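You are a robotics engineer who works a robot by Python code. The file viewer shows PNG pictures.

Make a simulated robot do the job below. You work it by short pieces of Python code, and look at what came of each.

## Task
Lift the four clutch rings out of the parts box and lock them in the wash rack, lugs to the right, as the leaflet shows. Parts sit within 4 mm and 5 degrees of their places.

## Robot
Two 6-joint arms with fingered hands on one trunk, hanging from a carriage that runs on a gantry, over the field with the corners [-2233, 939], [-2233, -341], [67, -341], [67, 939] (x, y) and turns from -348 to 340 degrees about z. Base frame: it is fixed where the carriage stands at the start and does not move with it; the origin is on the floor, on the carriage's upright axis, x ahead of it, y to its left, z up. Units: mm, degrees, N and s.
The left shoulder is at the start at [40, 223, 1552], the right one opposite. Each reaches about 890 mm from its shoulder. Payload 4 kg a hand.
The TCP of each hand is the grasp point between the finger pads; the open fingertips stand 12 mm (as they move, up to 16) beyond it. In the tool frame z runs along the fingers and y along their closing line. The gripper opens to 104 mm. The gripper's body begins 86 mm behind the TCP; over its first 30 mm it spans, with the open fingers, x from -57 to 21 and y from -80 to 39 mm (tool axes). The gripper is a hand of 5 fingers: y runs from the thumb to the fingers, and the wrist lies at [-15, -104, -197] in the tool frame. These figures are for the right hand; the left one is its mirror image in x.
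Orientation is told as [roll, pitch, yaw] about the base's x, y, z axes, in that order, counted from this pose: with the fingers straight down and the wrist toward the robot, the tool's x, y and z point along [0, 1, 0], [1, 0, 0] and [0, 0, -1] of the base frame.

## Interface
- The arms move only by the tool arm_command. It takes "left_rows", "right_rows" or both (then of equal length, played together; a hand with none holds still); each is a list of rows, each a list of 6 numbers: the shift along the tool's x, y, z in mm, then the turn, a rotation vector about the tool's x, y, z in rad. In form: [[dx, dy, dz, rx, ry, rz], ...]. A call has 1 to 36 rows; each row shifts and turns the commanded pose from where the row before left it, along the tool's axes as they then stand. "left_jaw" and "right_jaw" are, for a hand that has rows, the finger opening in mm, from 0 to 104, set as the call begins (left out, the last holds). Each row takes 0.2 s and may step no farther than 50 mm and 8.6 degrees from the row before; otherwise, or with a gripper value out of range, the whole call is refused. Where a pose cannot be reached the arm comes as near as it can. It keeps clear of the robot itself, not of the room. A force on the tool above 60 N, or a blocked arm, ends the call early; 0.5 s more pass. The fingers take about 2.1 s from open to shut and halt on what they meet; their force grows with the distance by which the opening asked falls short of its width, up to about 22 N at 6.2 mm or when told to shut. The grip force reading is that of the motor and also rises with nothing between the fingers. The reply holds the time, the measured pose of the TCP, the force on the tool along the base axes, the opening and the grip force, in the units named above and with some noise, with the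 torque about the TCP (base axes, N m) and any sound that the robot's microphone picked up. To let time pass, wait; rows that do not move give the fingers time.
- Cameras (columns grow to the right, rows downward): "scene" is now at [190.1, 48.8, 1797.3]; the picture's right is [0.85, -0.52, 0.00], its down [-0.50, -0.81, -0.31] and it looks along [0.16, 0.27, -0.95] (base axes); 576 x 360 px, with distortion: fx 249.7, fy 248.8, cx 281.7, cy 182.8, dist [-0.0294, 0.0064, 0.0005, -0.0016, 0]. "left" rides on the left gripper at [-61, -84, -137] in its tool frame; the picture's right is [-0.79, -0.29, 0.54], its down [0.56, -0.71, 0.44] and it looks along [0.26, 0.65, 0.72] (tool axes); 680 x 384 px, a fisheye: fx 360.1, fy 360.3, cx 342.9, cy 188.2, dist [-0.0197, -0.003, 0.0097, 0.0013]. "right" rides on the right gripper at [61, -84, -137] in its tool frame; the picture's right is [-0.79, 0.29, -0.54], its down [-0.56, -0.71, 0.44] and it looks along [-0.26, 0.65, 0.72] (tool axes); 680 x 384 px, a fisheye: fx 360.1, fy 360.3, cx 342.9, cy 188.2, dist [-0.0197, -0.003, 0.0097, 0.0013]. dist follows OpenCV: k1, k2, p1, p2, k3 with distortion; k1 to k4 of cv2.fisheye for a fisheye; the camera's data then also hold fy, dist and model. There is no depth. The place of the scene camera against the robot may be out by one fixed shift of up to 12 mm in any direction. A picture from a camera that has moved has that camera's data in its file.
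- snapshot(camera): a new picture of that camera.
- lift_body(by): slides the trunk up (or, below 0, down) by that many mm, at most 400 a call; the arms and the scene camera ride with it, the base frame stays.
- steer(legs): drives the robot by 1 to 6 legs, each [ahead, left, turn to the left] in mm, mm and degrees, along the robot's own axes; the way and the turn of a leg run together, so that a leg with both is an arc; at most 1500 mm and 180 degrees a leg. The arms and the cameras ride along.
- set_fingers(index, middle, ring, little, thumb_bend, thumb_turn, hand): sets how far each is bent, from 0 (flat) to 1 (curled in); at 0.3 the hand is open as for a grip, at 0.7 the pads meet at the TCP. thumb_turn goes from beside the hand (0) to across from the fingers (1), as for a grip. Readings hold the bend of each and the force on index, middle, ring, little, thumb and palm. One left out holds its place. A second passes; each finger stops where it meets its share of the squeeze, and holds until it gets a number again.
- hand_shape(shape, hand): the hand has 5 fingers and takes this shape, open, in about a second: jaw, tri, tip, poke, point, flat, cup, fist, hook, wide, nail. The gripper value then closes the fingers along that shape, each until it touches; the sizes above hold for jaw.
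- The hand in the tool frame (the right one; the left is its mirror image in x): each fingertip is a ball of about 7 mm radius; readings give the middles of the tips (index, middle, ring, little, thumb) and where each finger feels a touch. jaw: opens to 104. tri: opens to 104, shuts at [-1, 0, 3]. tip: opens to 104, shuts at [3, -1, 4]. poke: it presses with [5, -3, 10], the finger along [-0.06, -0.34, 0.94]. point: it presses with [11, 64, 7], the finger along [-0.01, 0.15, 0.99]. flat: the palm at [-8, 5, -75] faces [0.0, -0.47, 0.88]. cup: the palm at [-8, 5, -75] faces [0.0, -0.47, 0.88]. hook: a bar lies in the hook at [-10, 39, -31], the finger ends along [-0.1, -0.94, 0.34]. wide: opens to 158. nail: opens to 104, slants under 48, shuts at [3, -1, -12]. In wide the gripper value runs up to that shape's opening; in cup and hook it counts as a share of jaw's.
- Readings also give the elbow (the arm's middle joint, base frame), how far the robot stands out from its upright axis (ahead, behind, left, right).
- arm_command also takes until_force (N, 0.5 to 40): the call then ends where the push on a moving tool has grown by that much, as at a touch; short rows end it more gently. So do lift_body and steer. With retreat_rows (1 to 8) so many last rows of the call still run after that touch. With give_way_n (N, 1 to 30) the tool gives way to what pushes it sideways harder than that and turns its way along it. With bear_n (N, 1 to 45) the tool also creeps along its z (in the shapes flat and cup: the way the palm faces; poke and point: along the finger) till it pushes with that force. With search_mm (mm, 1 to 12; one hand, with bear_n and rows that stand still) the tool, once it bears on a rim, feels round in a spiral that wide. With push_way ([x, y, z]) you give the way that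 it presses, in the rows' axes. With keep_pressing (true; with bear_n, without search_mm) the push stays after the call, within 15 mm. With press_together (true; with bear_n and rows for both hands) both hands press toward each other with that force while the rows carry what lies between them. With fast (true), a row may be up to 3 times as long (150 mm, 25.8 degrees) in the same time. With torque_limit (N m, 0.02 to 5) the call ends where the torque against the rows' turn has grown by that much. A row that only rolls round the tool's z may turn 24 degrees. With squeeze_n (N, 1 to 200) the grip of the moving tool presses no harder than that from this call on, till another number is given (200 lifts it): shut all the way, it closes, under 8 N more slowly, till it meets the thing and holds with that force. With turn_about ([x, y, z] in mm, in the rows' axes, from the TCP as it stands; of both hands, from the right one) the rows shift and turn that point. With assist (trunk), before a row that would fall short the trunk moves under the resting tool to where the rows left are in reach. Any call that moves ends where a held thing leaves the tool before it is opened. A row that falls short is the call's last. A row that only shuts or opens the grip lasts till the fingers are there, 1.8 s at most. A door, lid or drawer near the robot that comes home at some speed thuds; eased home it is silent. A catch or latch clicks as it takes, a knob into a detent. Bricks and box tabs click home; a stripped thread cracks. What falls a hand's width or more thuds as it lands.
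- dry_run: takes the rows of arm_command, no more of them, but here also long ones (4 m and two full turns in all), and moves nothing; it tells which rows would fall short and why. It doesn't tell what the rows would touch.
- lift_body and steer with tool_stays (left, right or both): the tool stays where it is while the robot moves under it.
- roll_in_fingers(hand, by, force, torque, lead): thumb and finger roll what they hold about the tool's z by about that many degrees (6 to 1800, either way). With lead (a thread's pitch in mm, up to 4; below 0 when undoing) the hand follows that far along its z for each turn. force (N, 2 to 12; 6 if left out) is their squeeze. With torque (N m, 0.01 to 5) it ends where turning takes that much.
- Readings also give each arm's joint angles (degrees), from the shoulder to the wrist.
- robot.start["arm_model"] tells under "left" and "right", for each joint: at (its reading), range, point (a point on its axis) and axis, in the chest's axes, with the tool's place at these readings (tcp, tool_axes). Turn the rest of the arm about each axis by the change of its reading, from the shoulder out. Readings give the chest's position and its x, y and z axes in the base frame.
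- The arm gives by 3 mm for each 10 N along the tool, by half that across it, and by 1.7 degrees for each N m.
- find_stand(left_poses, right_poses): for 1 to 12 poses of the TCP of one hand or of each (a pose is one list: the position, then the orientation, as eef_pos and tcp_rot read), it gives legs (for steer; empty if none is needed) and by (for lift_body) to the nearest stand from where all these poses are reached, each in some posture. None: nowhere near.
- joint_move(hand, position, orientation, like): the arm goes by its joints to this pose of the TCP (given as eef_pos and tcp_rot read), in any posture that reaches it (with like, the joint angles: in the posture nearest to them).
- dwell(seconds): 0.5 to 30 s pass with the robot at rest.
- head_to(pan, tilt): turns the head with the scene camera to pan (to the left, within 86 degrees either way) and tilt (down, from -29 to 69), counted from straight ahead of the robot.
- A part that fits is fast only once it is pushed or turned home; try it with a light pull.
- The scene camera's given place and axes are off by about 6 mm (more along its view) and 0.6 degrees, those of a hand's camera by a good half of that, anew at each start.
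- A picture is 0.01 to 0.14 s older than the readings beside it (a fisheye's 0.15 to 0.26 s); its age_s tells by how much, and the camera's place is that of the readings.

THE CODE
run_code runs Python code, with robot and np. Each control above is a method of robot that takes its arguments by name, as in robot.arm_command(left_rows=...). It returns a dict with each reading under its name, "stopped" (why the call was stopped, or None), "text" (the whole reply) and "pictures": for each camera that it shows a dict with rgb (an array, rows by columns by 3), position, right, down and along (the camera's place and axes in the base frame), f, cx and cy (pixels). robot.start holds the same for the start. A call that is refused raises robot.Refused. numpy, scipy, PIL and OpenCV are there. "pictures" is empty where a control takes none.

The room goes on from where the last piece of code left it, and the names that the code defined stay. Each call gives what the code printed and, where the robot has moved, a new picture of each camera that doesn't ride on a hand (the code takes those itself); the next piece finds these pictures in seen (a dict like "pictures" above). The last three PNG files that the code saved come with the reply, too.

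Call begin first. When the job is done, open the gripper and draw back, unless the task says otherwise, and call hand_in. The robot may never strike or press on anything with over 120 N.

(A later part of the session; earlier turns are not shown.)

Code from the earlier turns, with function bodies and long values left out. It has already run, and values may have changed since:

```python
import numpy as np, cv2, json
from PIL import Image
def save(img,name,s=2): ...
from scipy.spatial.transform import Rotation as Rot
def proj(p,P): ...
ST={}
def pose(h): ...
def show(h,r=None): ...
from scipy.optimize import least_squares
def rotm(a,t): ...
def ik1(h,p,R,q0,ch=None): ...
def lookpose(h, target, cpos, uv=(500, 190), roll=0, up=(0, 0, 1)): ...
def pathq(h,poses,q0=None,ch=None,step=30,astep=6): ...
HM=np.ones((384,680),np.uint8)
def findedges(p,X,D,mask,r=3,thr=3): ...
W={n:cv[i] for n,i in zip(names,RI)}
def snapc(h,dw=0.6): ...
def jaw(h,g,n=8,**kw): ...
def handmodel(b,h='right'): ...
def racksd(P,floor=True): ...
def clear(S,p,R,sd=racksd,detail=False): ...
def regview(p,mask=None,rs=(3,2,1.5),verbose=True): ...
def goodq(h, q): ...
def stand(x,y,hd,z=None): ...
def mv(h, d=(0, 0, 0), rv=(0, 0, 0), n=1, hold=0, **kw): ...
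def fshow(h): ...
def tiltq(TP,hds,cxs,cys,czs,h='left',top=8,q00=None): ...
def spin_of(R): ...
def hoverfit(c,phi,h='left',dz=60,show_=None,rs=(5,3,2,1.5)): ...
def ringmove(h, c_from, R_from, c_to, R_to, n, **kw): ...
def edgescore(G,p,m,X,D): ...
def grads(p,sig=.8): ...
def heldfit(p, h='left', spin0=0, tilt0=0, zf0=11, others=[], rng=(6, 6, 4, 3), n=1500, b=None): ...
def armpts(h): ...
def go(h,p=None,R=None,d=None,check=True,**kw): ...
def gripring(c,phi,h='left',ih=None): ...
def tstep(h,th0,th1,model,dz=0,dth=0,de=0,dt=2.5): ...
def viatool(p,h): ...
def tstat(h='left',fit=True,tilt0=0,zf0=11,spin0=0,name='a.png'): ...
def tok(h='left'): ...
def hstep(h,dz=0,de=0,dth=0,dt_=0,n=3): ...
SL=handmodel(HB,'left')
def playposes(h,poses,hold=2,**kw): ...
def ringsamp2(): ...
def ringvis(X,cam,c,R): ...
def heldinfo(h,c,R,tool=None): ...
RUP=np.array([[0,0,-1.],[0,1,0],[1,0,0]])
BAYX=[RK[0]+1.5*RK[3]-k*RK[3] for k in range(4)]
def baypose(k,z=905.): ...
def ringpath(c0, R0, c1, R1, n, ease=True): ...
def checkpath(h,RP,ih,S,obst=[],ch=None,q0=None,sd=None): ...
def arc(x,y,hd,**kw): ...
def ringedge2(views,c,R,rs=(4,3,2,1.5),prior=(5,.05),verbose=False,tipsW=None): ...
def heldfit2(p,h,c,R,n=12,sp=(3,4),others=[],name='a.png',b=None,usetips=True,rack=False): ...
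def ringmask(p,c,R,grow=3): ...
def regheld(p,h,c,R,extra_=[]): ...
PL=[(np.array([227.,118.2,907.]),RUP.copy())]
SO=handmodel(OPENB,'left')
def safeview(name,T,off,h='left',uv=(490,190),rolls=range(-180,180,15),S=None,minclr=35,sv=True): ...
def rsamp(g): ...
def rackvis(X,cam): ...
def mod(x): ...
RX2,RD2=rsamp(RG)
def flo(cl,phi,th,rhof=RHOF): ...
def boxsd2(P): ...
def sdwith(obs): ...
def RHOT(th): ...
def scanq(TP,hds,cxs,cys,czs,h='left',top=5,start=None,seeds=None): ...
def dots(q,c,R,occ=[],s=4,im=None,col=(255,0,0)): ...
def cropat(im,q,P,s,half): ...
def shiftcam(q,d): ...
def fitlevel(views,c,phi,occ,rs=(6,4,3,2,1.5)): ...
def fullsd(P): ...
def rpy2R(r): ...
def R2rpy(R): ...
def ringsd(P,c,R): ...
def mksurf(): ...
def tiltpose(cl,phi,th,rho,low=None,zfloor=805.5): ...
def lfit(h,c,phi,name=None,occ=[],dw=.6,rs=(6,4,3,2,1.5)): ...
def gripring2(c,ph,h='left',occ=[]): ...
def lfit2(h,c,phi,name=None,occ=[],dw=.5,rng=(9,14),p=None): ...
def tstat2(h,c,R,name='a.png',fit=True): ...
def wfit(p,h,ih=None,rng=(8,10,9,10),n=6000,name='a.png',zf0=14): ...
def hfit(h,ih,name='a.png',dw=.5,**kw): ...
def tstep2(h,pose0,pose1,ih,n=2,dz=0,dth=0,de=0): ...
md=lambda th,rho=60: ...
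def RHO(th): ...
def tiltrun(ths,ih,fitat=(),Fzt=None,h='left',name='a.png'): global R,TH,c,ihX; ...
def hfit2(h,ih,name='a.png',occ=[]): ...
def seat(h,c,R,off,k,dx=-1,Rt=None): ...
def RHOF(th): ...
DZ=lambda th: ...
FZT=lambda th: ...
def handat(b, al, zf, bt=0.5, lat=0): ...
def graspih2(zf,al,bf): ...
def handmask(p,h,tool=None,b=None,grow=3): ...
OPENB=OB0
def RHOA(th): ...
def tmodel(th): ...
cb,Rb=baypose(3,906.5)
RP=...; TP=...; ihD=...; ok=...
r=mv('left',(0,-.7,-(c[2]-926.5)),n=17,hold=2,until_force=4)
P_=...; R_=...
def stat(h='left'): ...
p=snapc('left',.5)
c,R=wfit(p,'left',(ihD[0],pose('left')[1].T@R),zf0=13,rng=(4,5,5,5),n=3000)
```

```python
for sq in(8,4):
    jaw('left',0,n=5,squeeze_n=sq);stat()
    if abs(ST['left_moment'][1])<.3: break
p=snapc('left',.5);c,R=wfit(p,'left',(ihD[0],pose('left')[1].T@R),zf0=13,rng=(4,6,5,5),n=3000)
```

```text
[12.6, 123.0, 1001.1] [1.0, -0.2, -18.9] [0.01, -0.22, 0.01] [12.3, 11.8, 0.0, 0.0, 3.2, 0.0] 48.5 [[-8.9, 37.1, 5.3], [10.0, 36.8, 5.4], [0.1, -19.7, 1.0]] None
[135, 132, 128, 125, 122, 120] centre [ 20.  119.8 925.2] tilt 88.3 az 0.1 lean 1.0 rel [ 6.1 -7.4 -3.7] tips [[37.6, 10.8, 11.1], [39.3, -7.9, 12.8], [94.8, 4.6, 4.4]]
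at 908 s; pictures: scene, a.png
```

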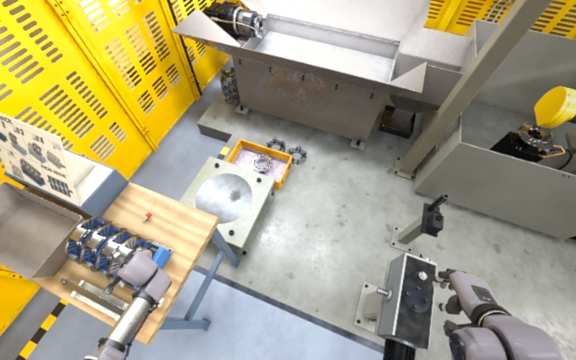

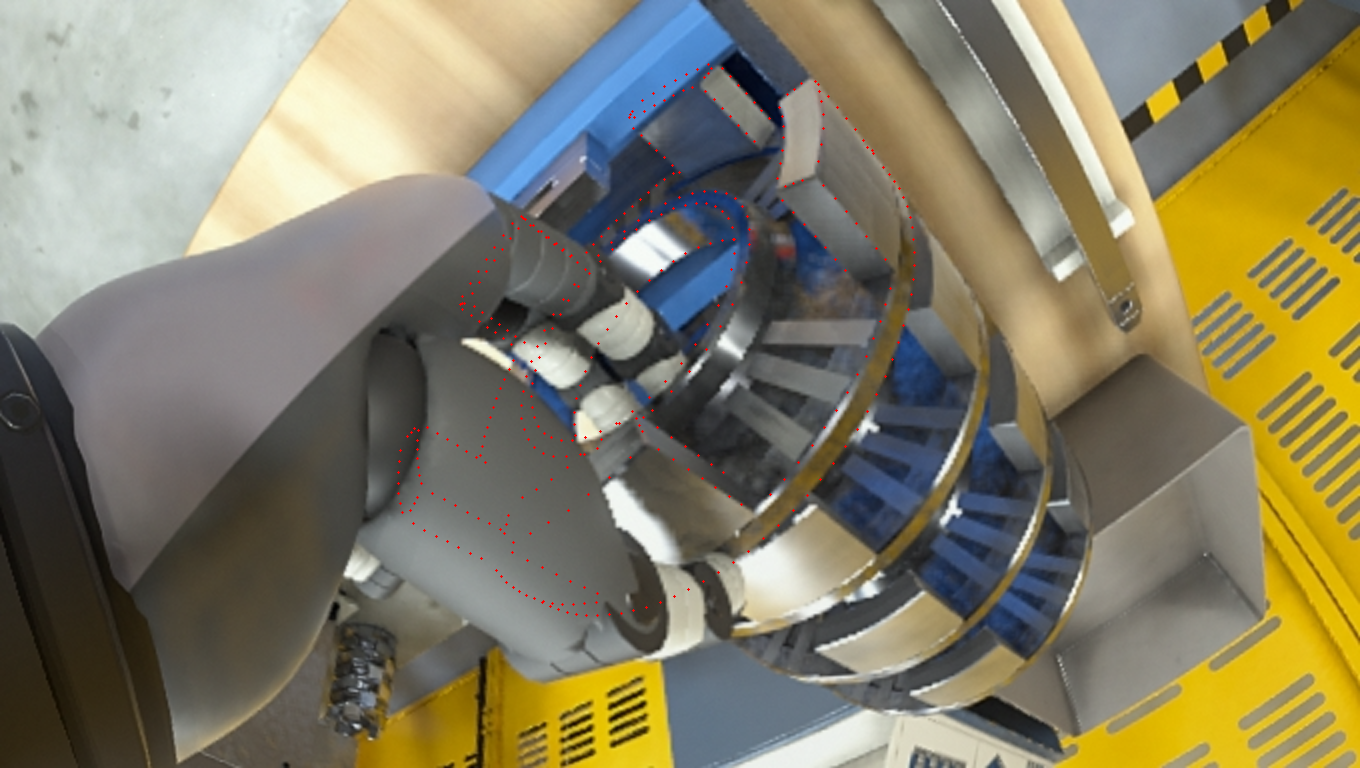

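```python
print(clear(handmodel([.47,.47,1,1,.6],'left'),*pose('left'),racksd,True))
r=mv('left',(-.7,0,-12),n=6,hold=2,until_force=4);stat()
for i in range(10):
    F=np.array(ST['left_contact_force']);tc=ST['left_touch']
    if F[2]>-6 or any(t is not None and t[2]<-8 for t in tc[:2]): break
    mv('left',(np.clip(F[0]*.1,-.4,.4),np.clip(F[1]*.25,-.8,.8),-2),n=1,hold=3);stat();print('    ',ST['left_touch'])
p=snapc('left',.5);c,R=wfit(p,'left',(ihD[0],pose('left')[1].T@R),zf0=12,rng=(4,5,5,5),n=3000);print(clear(handmodel([.47,.47,1,1,.6],'left'),*pose('left'),racksd,True))
```

```text
{'index': 33.5, 'middle': 23.5, 'ring': 56.4, 'little': 69.2, 'thumb': 103.9, 'palm': 70.8, 'wrist': 145.6}
[10.5, 124.4, 990.0] [0.4, 0.0, -19.7] [0.06, -0.24, -0.01] [12.3, 11.9, 0.0, 0.0, 3.3, 0.1] 47.6 [[-8.9, 37.1, 5.3], [10.0, 36.8, 5.4], [0.6, -19.9, 1.4]] None
[11.4, 122.9, 987.0] [1.7, 0.6, -19.1] [0.06, -0.21, 0.0] [11.9, 11.8, 0.1, 0.1, 3.1, 0.1] 47.5 [[-8.9, 37.1, 5.3], [10.0, 36.8, 5.4], [0.6, -19.9, 1.4]] None
     [[-10.0, 33.1, 4.4], [12.0, 33.6, 5.0], None, None, [0.8, -14.1, 3.0]]
[10.5, 122.9, 985.1] [1.9, -0.1, -17.7] [0.06, -0.16, -0.02] [11.5, 11.4, 0.0, 0.0, 3.5, 0.0] 46.8 [[-8.7, 36.1, 4.8], [10.0, 36.8, 5.4], [0.6, -19.9, 1.4]] None
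     [[-10.6, 31.6, 3.9], [12.7, 33.0, 5.4], None, None, [1.3, -15.3, 2.7]]
[11.2, 122.3, 984.7] [1.3, -1.5, -16.7] [-0.02, -0.21, -0.01] [11.3, 10.5, 0.0, 0.0, 3.7, 0.0] 46.8 [[-9.5, 36.0, 3.5], [10.0, 36.8, 5.4], [0.1, -21.3, 2.9]] None
     [[-9.3, 32.4, 3.5], [12.4, 32.7, 5.0], None, None, [0.7, -15.0, 2.5]]
[11.9, 122.7, 982.6] [1.1, -1.0, -12.0] [-0.02, -0.17, -0.01] [9.6, 9.0, 0.0, 0.0, 4.6, 0.1] 45.8 [[-9.2, 35.4, 3.5], [10.2, 35.5, 5.6], [0.2, -21.9, 2.2]] None
     [[-9.4, 30.6, 3.0], [12.5, 31.7, 4.9], None, None, [1.4, -16.3, 3.2]]
[12.0, 122.2, 981.5] [0.2, -1.6, -9.1] [-0.05, -0.13, 0.0] [8.4, 7.7, 0.0, 0.0, 5.9, 0.0] 43.7 [[-8.7, 34.4, 5.5], [9.4, 34.9, 5.7], [1.0, -22.7, 2.7]] None
     [[-9.9, 29.8, 4.9], [12.0, 30.5, 4.7], None, None, [1.0, -17.0, 4.2]]
[12.2, 121.4, 980.4] [0.1, 1.1, -6.2] [0.04, -0.13, 0.06] [6.5, 7.2, 0.0, 0.0, 7.0, 0.0] 43.6 [[-8.2, 33.5, 4.9], [8.8, 32.4, 5.0], [-0.3, -23.9, 1.2]] None
     [[-9.7, 27.7, 3.3], [11.4, 29.0, 4.4], None, None, [0.3, -19.1, 2.4]]
[11.5, 122.0, 978.8] [-0.9, 2.3, -3.8] [0.05, -0.18, 0.03] [5.2, 5.8, 0.0, 0.0, 7.5, 0.1] 42.6 [[-7.9, 30.7, 4.8], [10.3, 31.9, 4.9], [0.0, -25.8, 3.2]] None
     [[-9.3, 27.6, 3.8], [12.3, 28.6, 3.9], None, None, [1.3, -20.0, 3.1]]
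[132, 132, 131, 131, 127, 114] centre [ 22.5 119.  908.7] tilt 87.9 az 0.1 lean 1.4 rel [ 6.1 -7.  -4.2] tips [[37.9, 10.3, 14.0], [38.2, -7.8, 16.0], [94.2, 5.9, 5.4]]
{'index': 11.4, 'middle': 1.2, 'ring': 34.1, 'little': 47.3, 'thumb': 84.3, 'palm': 51.2, 'wrist': 125.4}
at 917 s; pictures: scene, a.png
```

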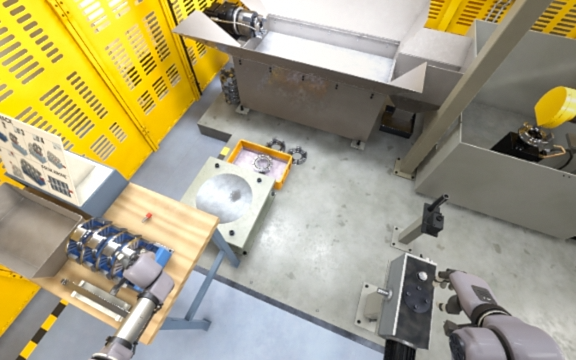

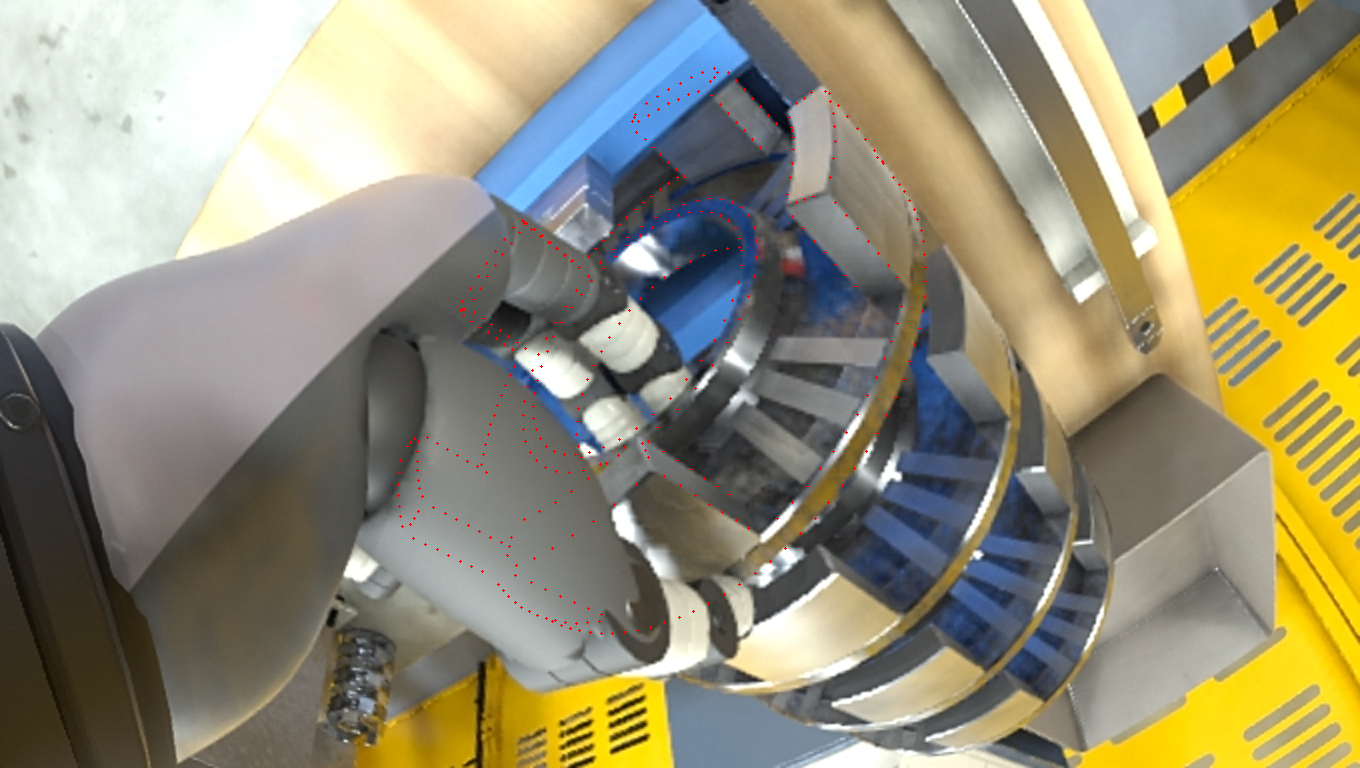

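```python
PL.append((c-[2,.5,1.5],R))
mv('left',(0,0,2),n=2,left_jaw=62,hold=4,squeeze_n=200);stat();print(ST['left_bend'])
b=ST['left_bend'][:5];S_=handmodel([b[0],b[1],b[2],b[3],b[0]],'left');P_,R_=pose('left');way=[(-14,0,1),(-36,0,14),(-66,0,55)];pv=np.zeros(3);cl=[]
for w_ in way:
    for t in(.33,.66,1): k=clear(S_,P_+pv+(np.array(w_)-pv)*t,R_,fullsd,True);cl.append((k['index'],k['middle'],k['ring']))
    pv=np.array(w_,float)
print(cl)
pv=np.zeros(3)
for w_ in way:
    r=mv('left',np.array(w_)-pv,n=5,hold=1,until_force=4);pv=np.array(w_,float);print(r['stopped'],ST['left_finger forces'])
    if r['stopped']: break
p=snapc('left',.7);m=handmask(p,'left',b=OPENB)
c,R,sc=ringedge2([(p,m)],PL[3][0],RUP,rs=(6,5,4,3,2,1.5),verbose=True);heldinfo('left',c,R);PL[3]=(c-[1.5,.5,1],R)
Image.fromarray(dots(p,c,R,s=2)).save('a.png')
```

```text
[14.0, 119.7, 978.9] [1.4, -0.7, 2.3] [-0.01, 0.08, 0.05] [0.1, 2.8, 0.0, 0.0, 0.1, 0.1] 62.0 [[-9.2, 39.0, 5.3], [10.3, 36.2, 2.3], [-0.3, -39.4, 3.4]] None
[0.45, 0.48, 0.96, 0.96, 0.48, 1.0]
[(4.3, -1.0, 4.4), (4.4, -0.4, 9.0), (6.0, 2.6, 13.8), (9.0, 6.7, 21.2), (15.0, 10.7, 28.9), (19.7, 15.2, 36.6), (19.1, 16.0, 47.5), (21.1, 21.1, 58.7), (30.9, 31.7, 71.8)]
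None [0.0, 0.9, 0.1, 0.1, 0.0, 0.0]
None [0.1, 0.0, 0.0, 0.1, 0.1, 0.1]
None [0.0, 0.0, 0.0, 0.1, 0.0, 0.1]
n 266 inl 188 med 0.29
centre [ 17.6 118.6 908.3] tilt 91.5 az 0.1 lean 0.4 rel [  5.9 -11.1  -3.4] tips [[85.2, 11.1, 75.8], [87.9, -7.4, 78.4], [161.9, 5.8, 57.9]]
at 925 s; pictures: scene, a.png
```

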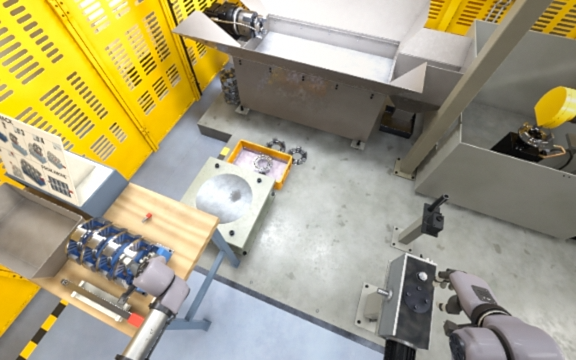

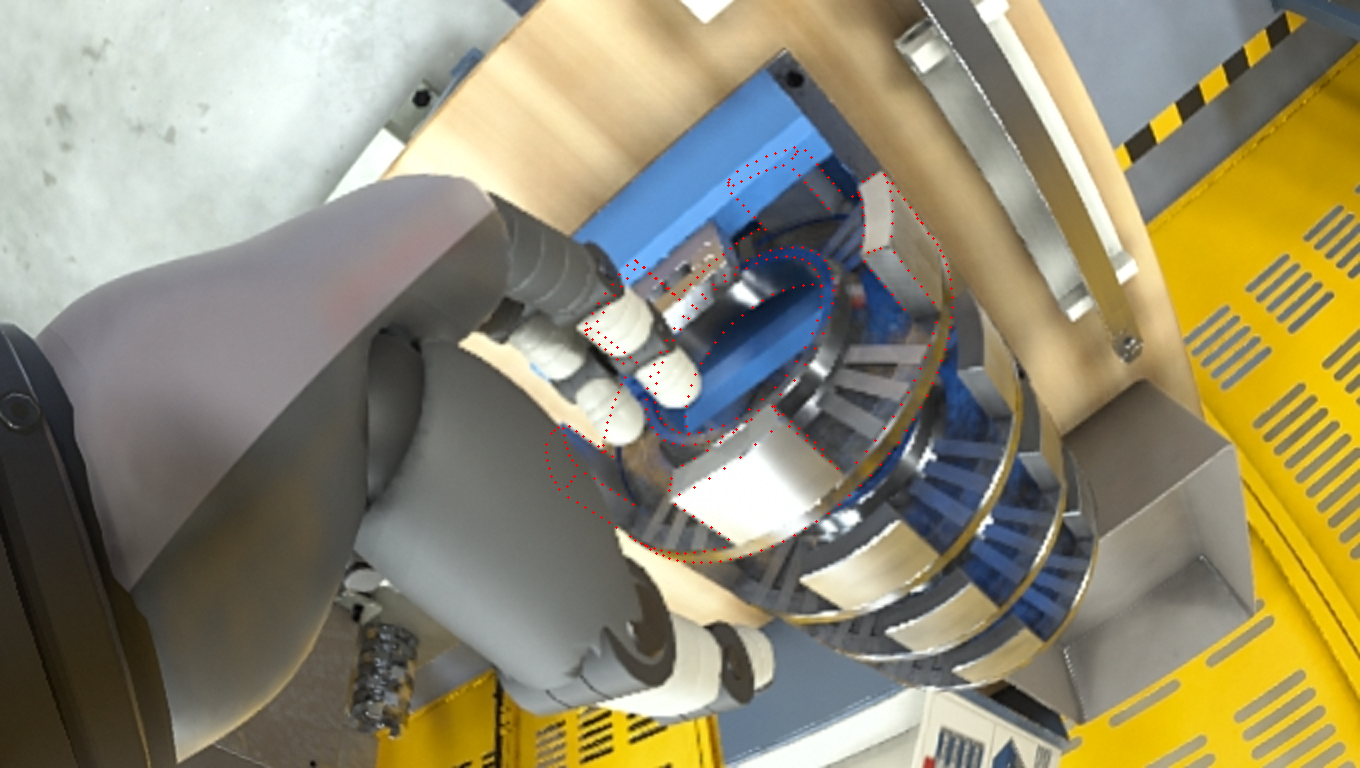

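```python
OBS=[]
jaw('left',57,n=3);mv('left',(-40,0,60),n=4)
safeview('g1',[-35,118,905],(-215,0,75),minclr=30)
safeview('g2',[40,118,920],(-130,150,230),minclr=30)
safeview('g3',[100,118,930],(-10,0,340),minclr=30)
```

```text
at 936 s; pictures: scene, g1.png, g2.png, g3.png
```

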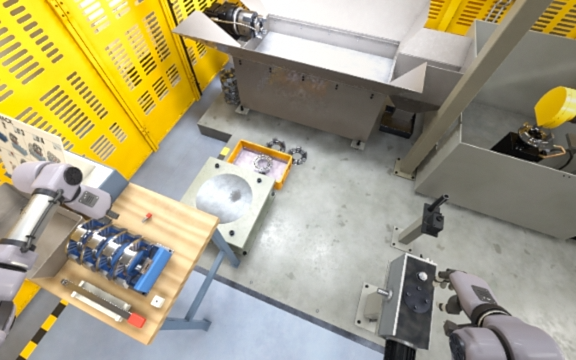

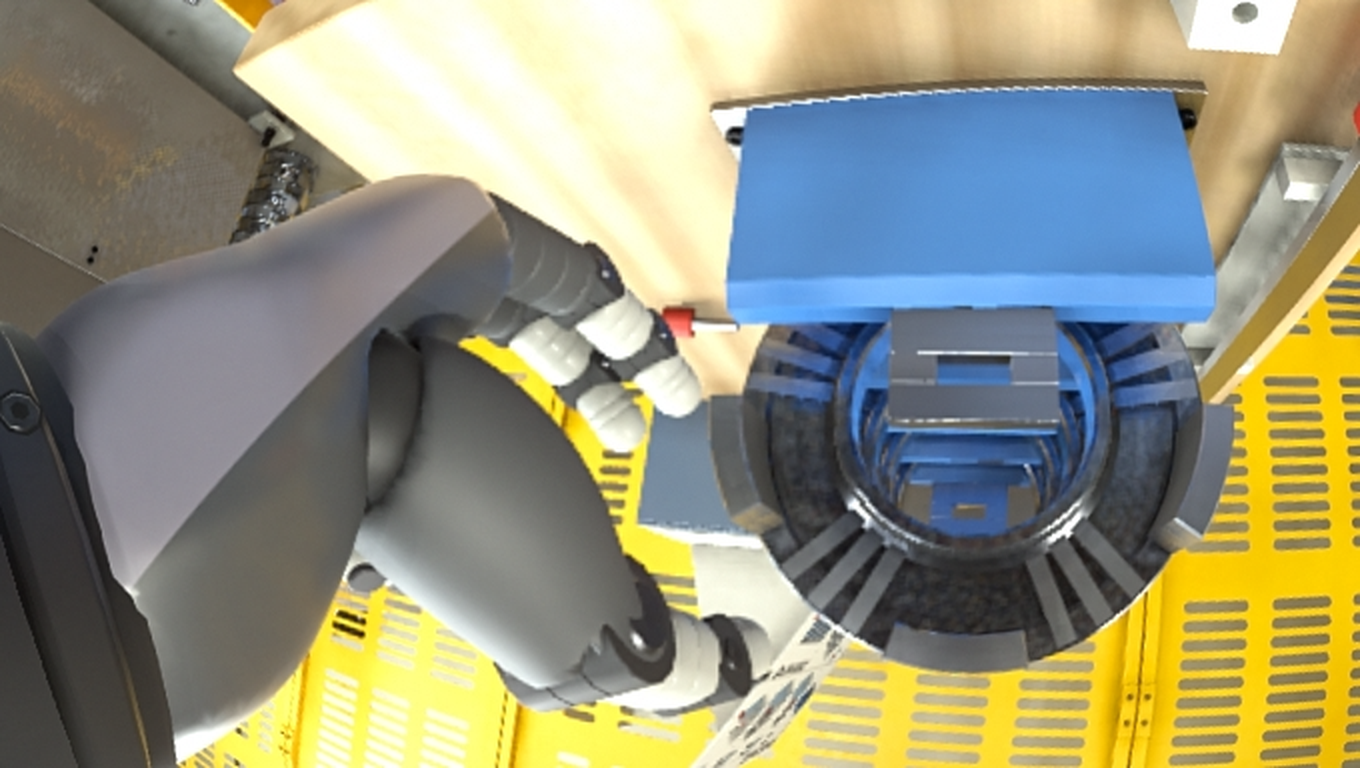

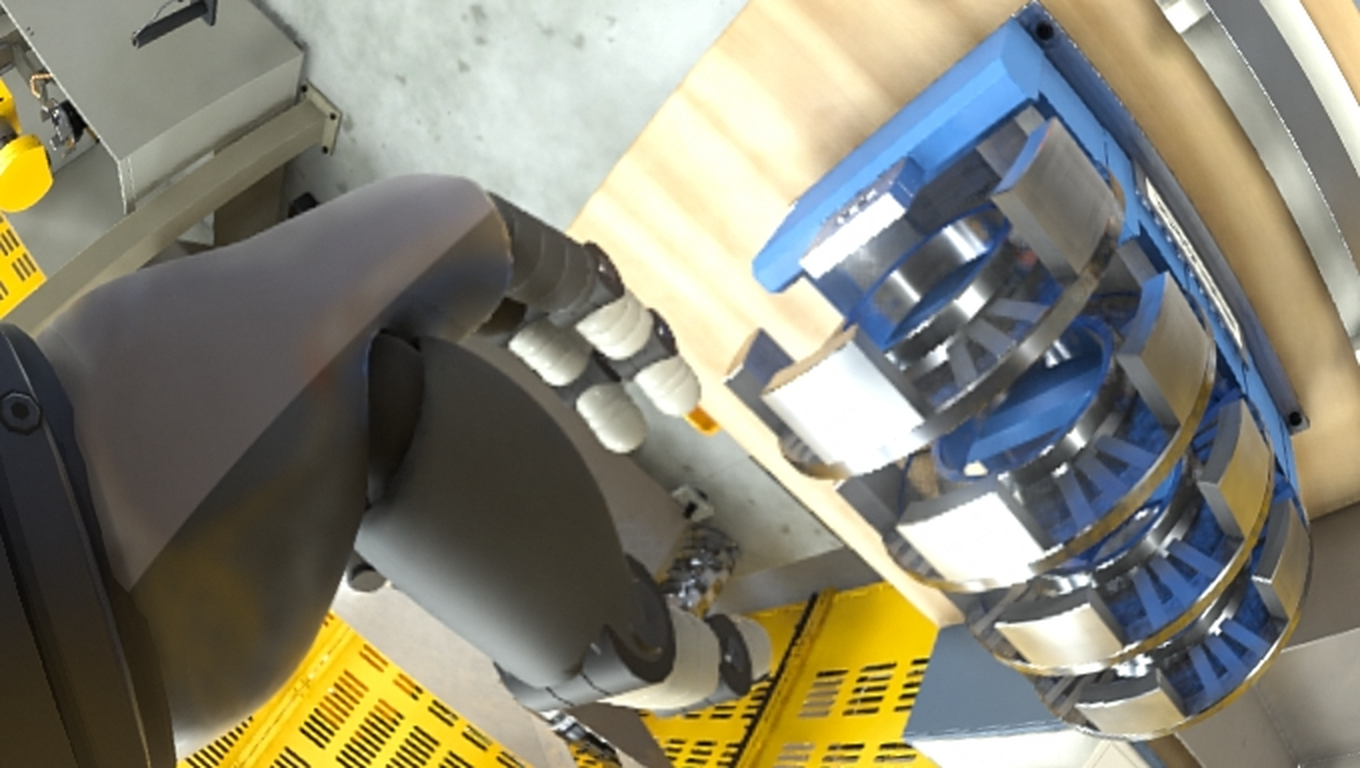

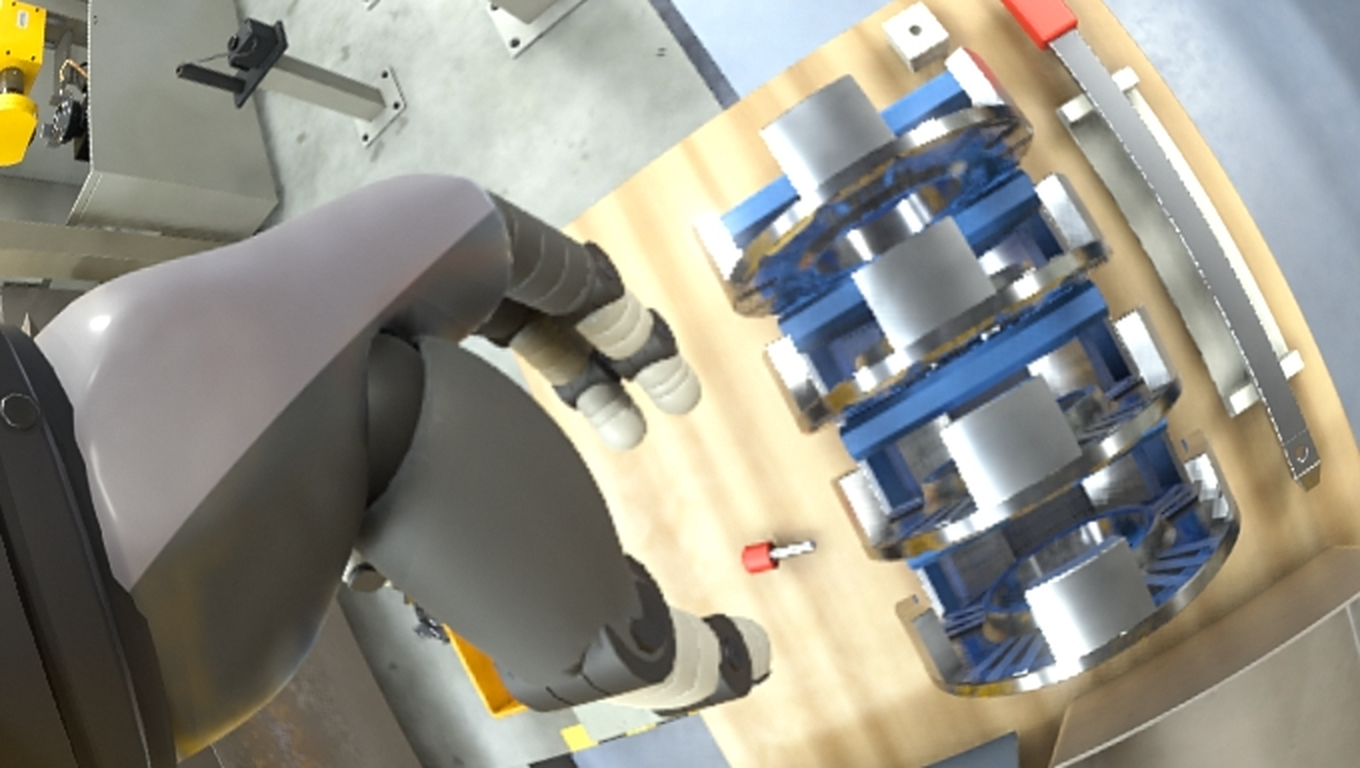

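```python
def rowfit(names,PL_):
    out=[];VV=[]
    for n in names:
        q=W[n];m=handmask(q,'left',b=OPENB);mm=m&(HM>0).astype(np.uint8)
        for o_ in PL_: mm&=ringmask(q,*o_,grow=0)
        VV.append((regview(q,mask=mm,rs=(4,3,2,1.5)),m))
    for k,(c,R) in enumerate(PL_):
        X=RX2@R.T+c;V=[]
        for q,m in VV:
            cam=np.array(q['position']);v=rackvis(X,cam)
            for o_ in PL_: v&=ringvis(X,cam,*o_)
            V.append(v)
        x=np.zeros(6);mod=lambda x,v:(RX2[v]@(Rot.from_rotvec(x[3:]).as_matrix()@R).T+c+x[:3],RD2[v]@R.T)
        for r_ in(5,4,3,2,1.5):
            E=[findedges(q,*mod(x,v),m,r=r_,thr=4) if v.sum()>3 else None for (q,m),v in zip(VV,V)]
            res=lambda x:np.concatenate([(((proj(q,mod(x,v)[0])-e[0])*e[1]).sum(1))[e[2]] for (q,m),v,e in zip(VV,V,E) if e is not None])
            x=least_squares(lambda x:np.r_[np.sign(res(x))*np.sqrt(np.log1p((res(x)/.6)**2))*.6,x[:3]/5,x[3:]/.05],x,x_scale='jac').x
        c2,R2=c+x[:3],Rot.from_rotvec(x[3:]).as_matrix()@R;out.append((c2,R2));mid=c2+R2[:,2]*21.2
        print(k,'mid-bay centre',(mid-[BAYX[k],118.2,906.5]).round(1),'tilt',np.degrees(np.arccos(R2[2,2])).round(1),'az',np.degrees(np.arctan2(-R2[1,2],-R2[0,2])).round(1),'lean',np.degrees(np.arctan2(R2[2,1],R2[2,0])).round(1),'n',len(res(x)),'med',np.median(np.abs(res(x))).round(2))
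    return out,VV
PL2,VV=rowfit(['g1','g2','g3'],PL)
for n,(q,m) in zip(['g1','g2','g3'],VV): W[n+'r']=q
safeview('h1',[200,288,825],(-40,30,215),minclr=30)
safeview('h2',[-60,288,825],(-40,30,215),minclr=30)
safeview('h3',[-40,288,820],(-90,190,110),minclr=30)
```

```text
reg [-1.4 -1.3 -1.3] [-0.08  0.02 -0.05] 92
reg [-1.3 -0.3 -1.2] [-0.05 -0.02 -0.07] 94
reg [-0.7  0.6  0.6] [-0.07 -0.05  0.01] 149
0 mid-bay centre [-0.2 -0.1  0.1] tilt 89.9 az 0.7 lean -1.0 n 558 med 0.47
1 mid-bay centre [-1.7  0.6  0.1] tilt 91.1 az -0.6 lean 0.4 n 560 med 0.48
2 mid-bay centre [-1.   0.4  0.3] tilt 91.3 az -0.5 lean 0.1 n 597 med 0.48
3 mid-bay centre [-2.2  0.3  0.1] tilt 91.5 az -0.1 lean 0.5 n 768 med 0.49
h1 no view
h2 no view
h3 no view
at 936 s; pictures: none, as the robot has not moved
```

```python
PL=PL2
show('left');mv('left',(0,30,40),n=3);arc(-100,640,-90);show('left');show('right')
pt,Rt=np.array([300,260,1120.]),rpy2R([0,20,-120]);qs,w,j=pathq('left',[(pt,Rt)]);print(w,j,qs[-1].round(),min(goodq('left',q) for q in qs))
go('left',pt,Rt,quiet=True)
safeview('h1',[215,288,825],(0,60,200),minclr=30)
safeview('h2',[-60,288,825],(20,50,215),minclr=30)
safeview('h3',[-30,288,820],(40,200,110),minclr=30)
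```

```text
left pos [91.0, 43.5, 1114.8] rot [5.2, 30.1, -173.4] F [-0.5, 0.2, 0.2] M [0.01, 0.0, -0.01] gap 56.7 gf 0.1 J [6.5, 53.6, 0.0, 74.3, 60.9, -84.6, -106.0] stopped None
[] None [-89.4, 638.1, -89.9] 940.3
left pos [569.2, 290.1, 1154.1] rot [5.1, 30.1, 180.0] F [1.2, -0.9, -0.6] M [0.0, 0.0, -0.03] gap 56.7 gf 0.2 J [-8.9, 68.9, 0.0, 85.9, 77.0, -76.1, -98.3] stopped None
right pos [-424.2, 237.1, 1181.9] rot [0.0, 0.0, -89.9] F [0.2, 0.6, 0.2] M [0.04, -0.01, 0.03] gap 28.5 gf 0.1 J [-12.6, 22.4, 0.0, 131.4, 14.5, -79.9, 14.8] stopped None
1.0324323478557772e-11 9.286226774365844 [ -6.  35.   0. 114.  40. -88. -15.] 27.25509030114476
h1 no view
h2 no view
h3 no view
at 943 s; pictures: scene
```

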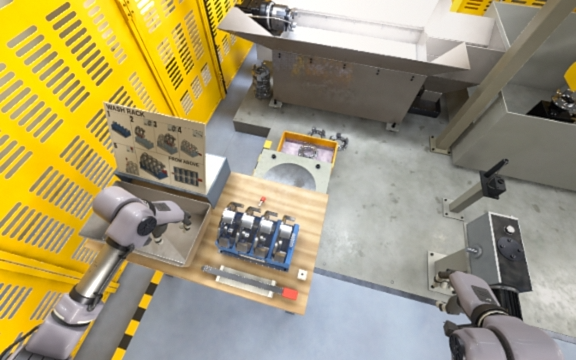

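```python
stand(-89,638,-90,1480)
def findview(T,offs,h='left',uvs=((490,190),(560,190),(500,100),(500,290)),S=None,minclr=30,maxrot=2.2,sd=None):
    S=S or SO;T=np.array(T,float);p0,R0_=pose(h);out=[];sd=sd or fullsd;why={'clr':0,'ik':0}
    for off in offs:
      for uv in uvs:
        for ro in range(-180,180,20):
            pt,Rt=lookpose(h,T,T+np.array(off,float),uv=uv,roll=ro,up=(0,0,1) if abs(off[2])<.9*np.linalg.norm(off) else (0,-1,0))
            rv=Rot.from_matrix(R0_.T@Rt).as_rotvec()
            if np.linalg.norm(rv)>maxrot: continue
            if clear(S,pt,Rt,sd)<minclr: why['clr']+=1;continue
            q,e=ik1(h,pt,Rt,np.array(ST[h+'_joint angles']))
            if e>1 or goodq(h,q)<4 or q[5]>0: why['ik']+=1;continue
            out.append((min(goodq(h,q),20)-np.degrees(np.linalg.norm(rv))*.15,pt,Rt,off,uv))
      if out: break
    out.sort(key=lambda t:-t[0])
    for sc,pt,Rt,off,uv in out[:8]:
        for via in(None,60,130):
            way=[(pt,Rt)] if via is None else [(np.r_[p0[:2],max(p0[2],pt[2]+via*.5)],R0_),(pt+[0,0,via],Rt),(pt,Rt)]
            pp,RR=p0,R0_;cl=99
            for a,b in way:
                rv=Rot.from_matrix(RR.T@b).as_rotvec();cl=min([cl]+[clear(S,pp+(a-pp)*t,RR@Rot.from_rotvec(rv*t).as_matrix(),sd) for t in np.linspace(.15,1,7)]);pp,RR=a,b
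            if cl<minclr*.7: continue
            qs,w,j=pathq(h,way)
            if w<1 and j<30 and min(goodq(h,q) for q in qs)>2: return way
    print('no view',why,len(out))
def look(name,T,offs,h='left',sv=True,**kw):
    way=findview(T,offs,h,**kw)
    if way is None: return
    for a,b in way:
        if np.linalg.norm(a-pose(h)[0])>2 or Rot.from_matrix(pose(h)[1].T@b).magnitude()>.02: go(h,a,b,quiet=True)
    W[name]=snapc(h,.8)
    if sv: save(W[name]['rgb'],name+'.png',2)
    return W[name]
look('h1',[215,288,825],[(0,60,200),(0,80,240)])
look('h2',[-60,288,825],[(20,50,215),(40,70,250)])
look('h3',[-30,288,820],[(40,200,110),(80,200,150)])
```

```text
[] None
[-89.0, 638.2, -89.9] [-93.7, 637.3, 1482.3]
left pos [300.3, 259.6, 1021.6] rot [0.1, 19.8, -119.9] F [0.2, -0.5, -1.2] M [0.03, 0.01, 0.0] gap 56.7 gf 0.1 J [-6.0, 34.4, 0.0, 114.1, 40.1, -87.3, -15.7] stopped None
right pos [-423.9, 237.6, 1086.1] rot [0.0, 0.0, -89.9] F [0.0, 0.2, 0.2] M [0.01, -0.01, 0.02] gap 28.5 gf 0.1 J [-12.7, 22.3, 0.0, 131.1, 14.5, -79.5, 14.6] stopped None
no view {'clr': 30, 'ik': 72} 0
at 955 s; pictures: scene, h1.png, h3.png
```

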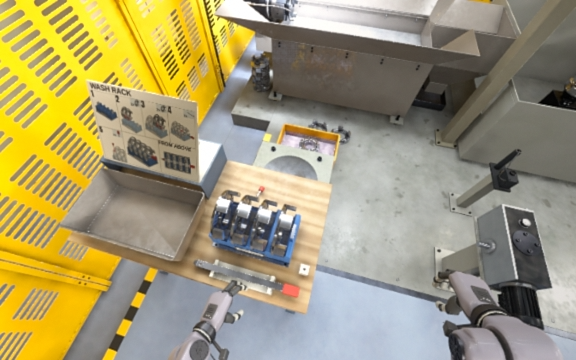

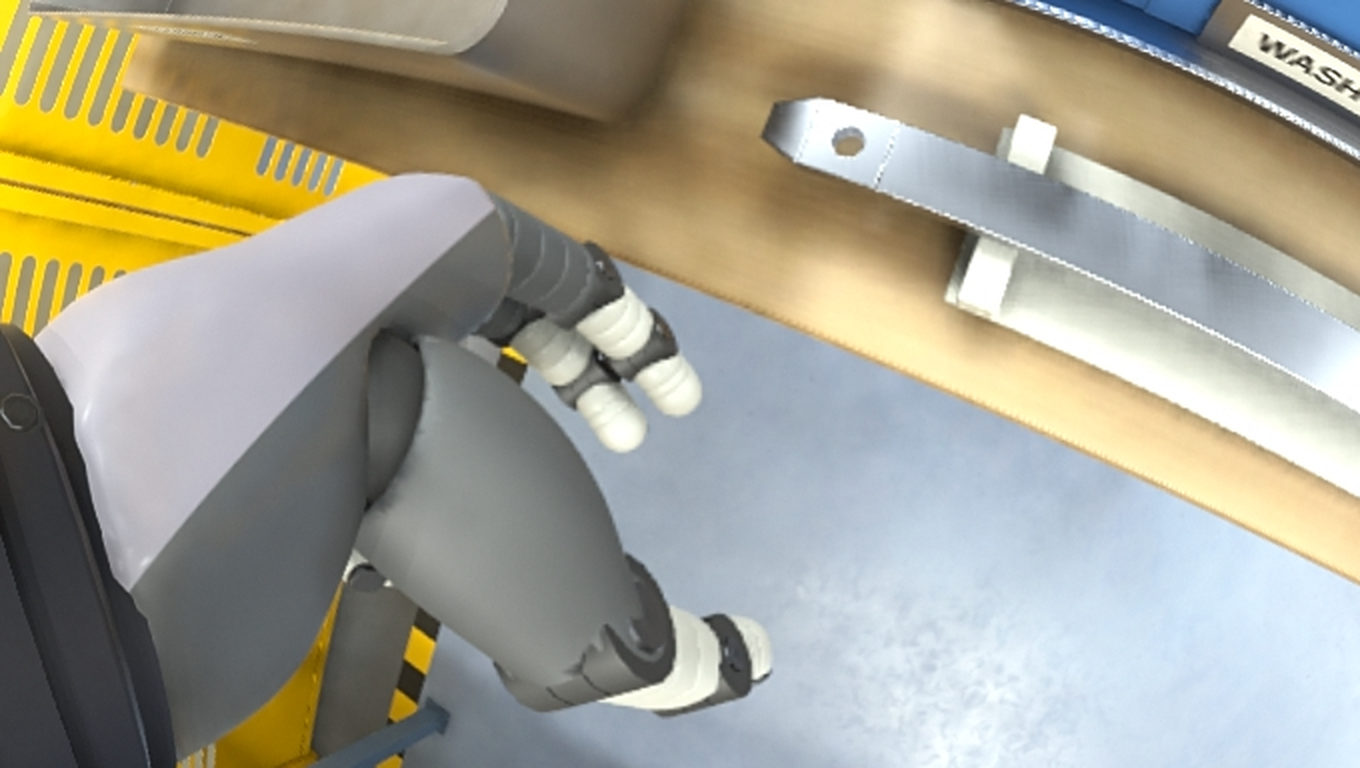

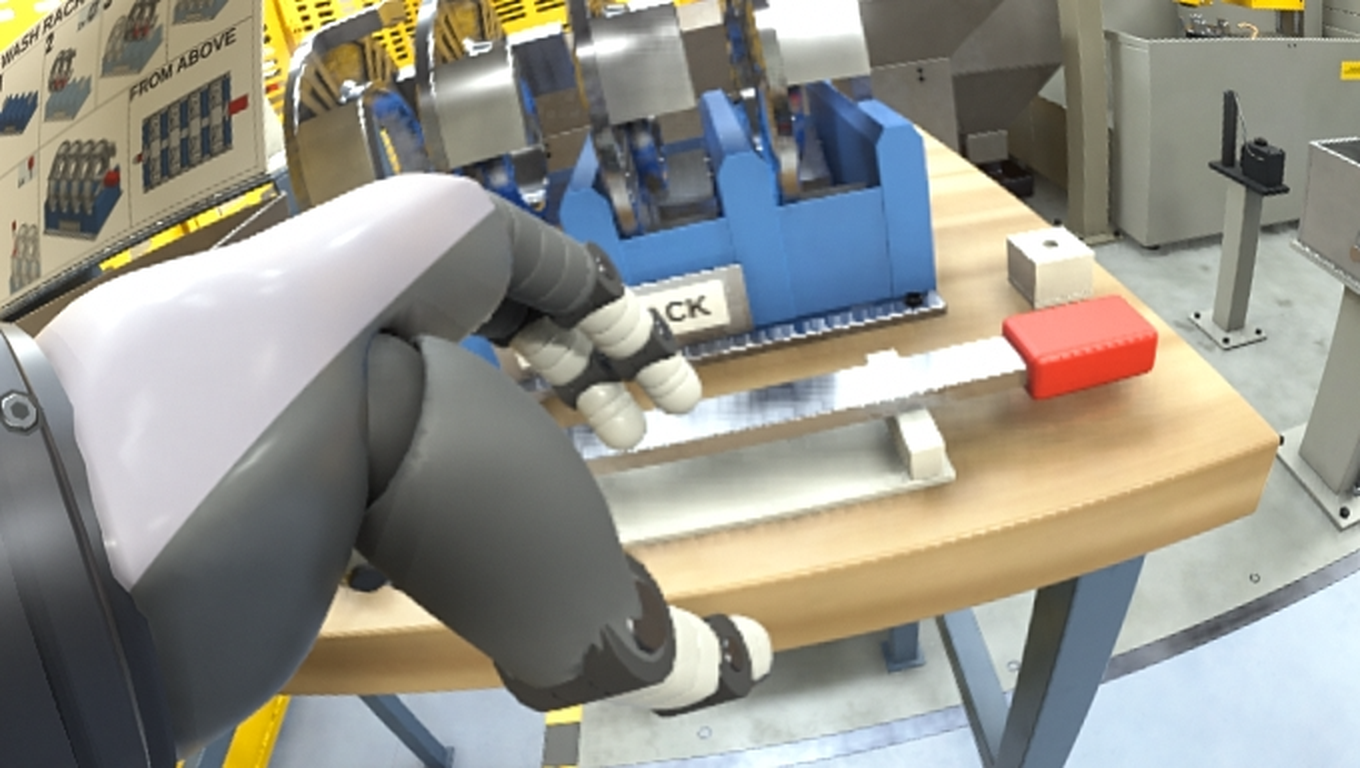

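```python
look('h4',[10,288,825],[(60,110,220),(90,130,230),(120,150,240)])
look('h5',[240,288,822],[(20,190,80),(40,200,110),(60,200,140)])
save(W['g1']['rgb'][140:230,425:550],'a.png',10)
```

```text
at 962 s; pictures: scene, h4.png, h5.png, a.png
```

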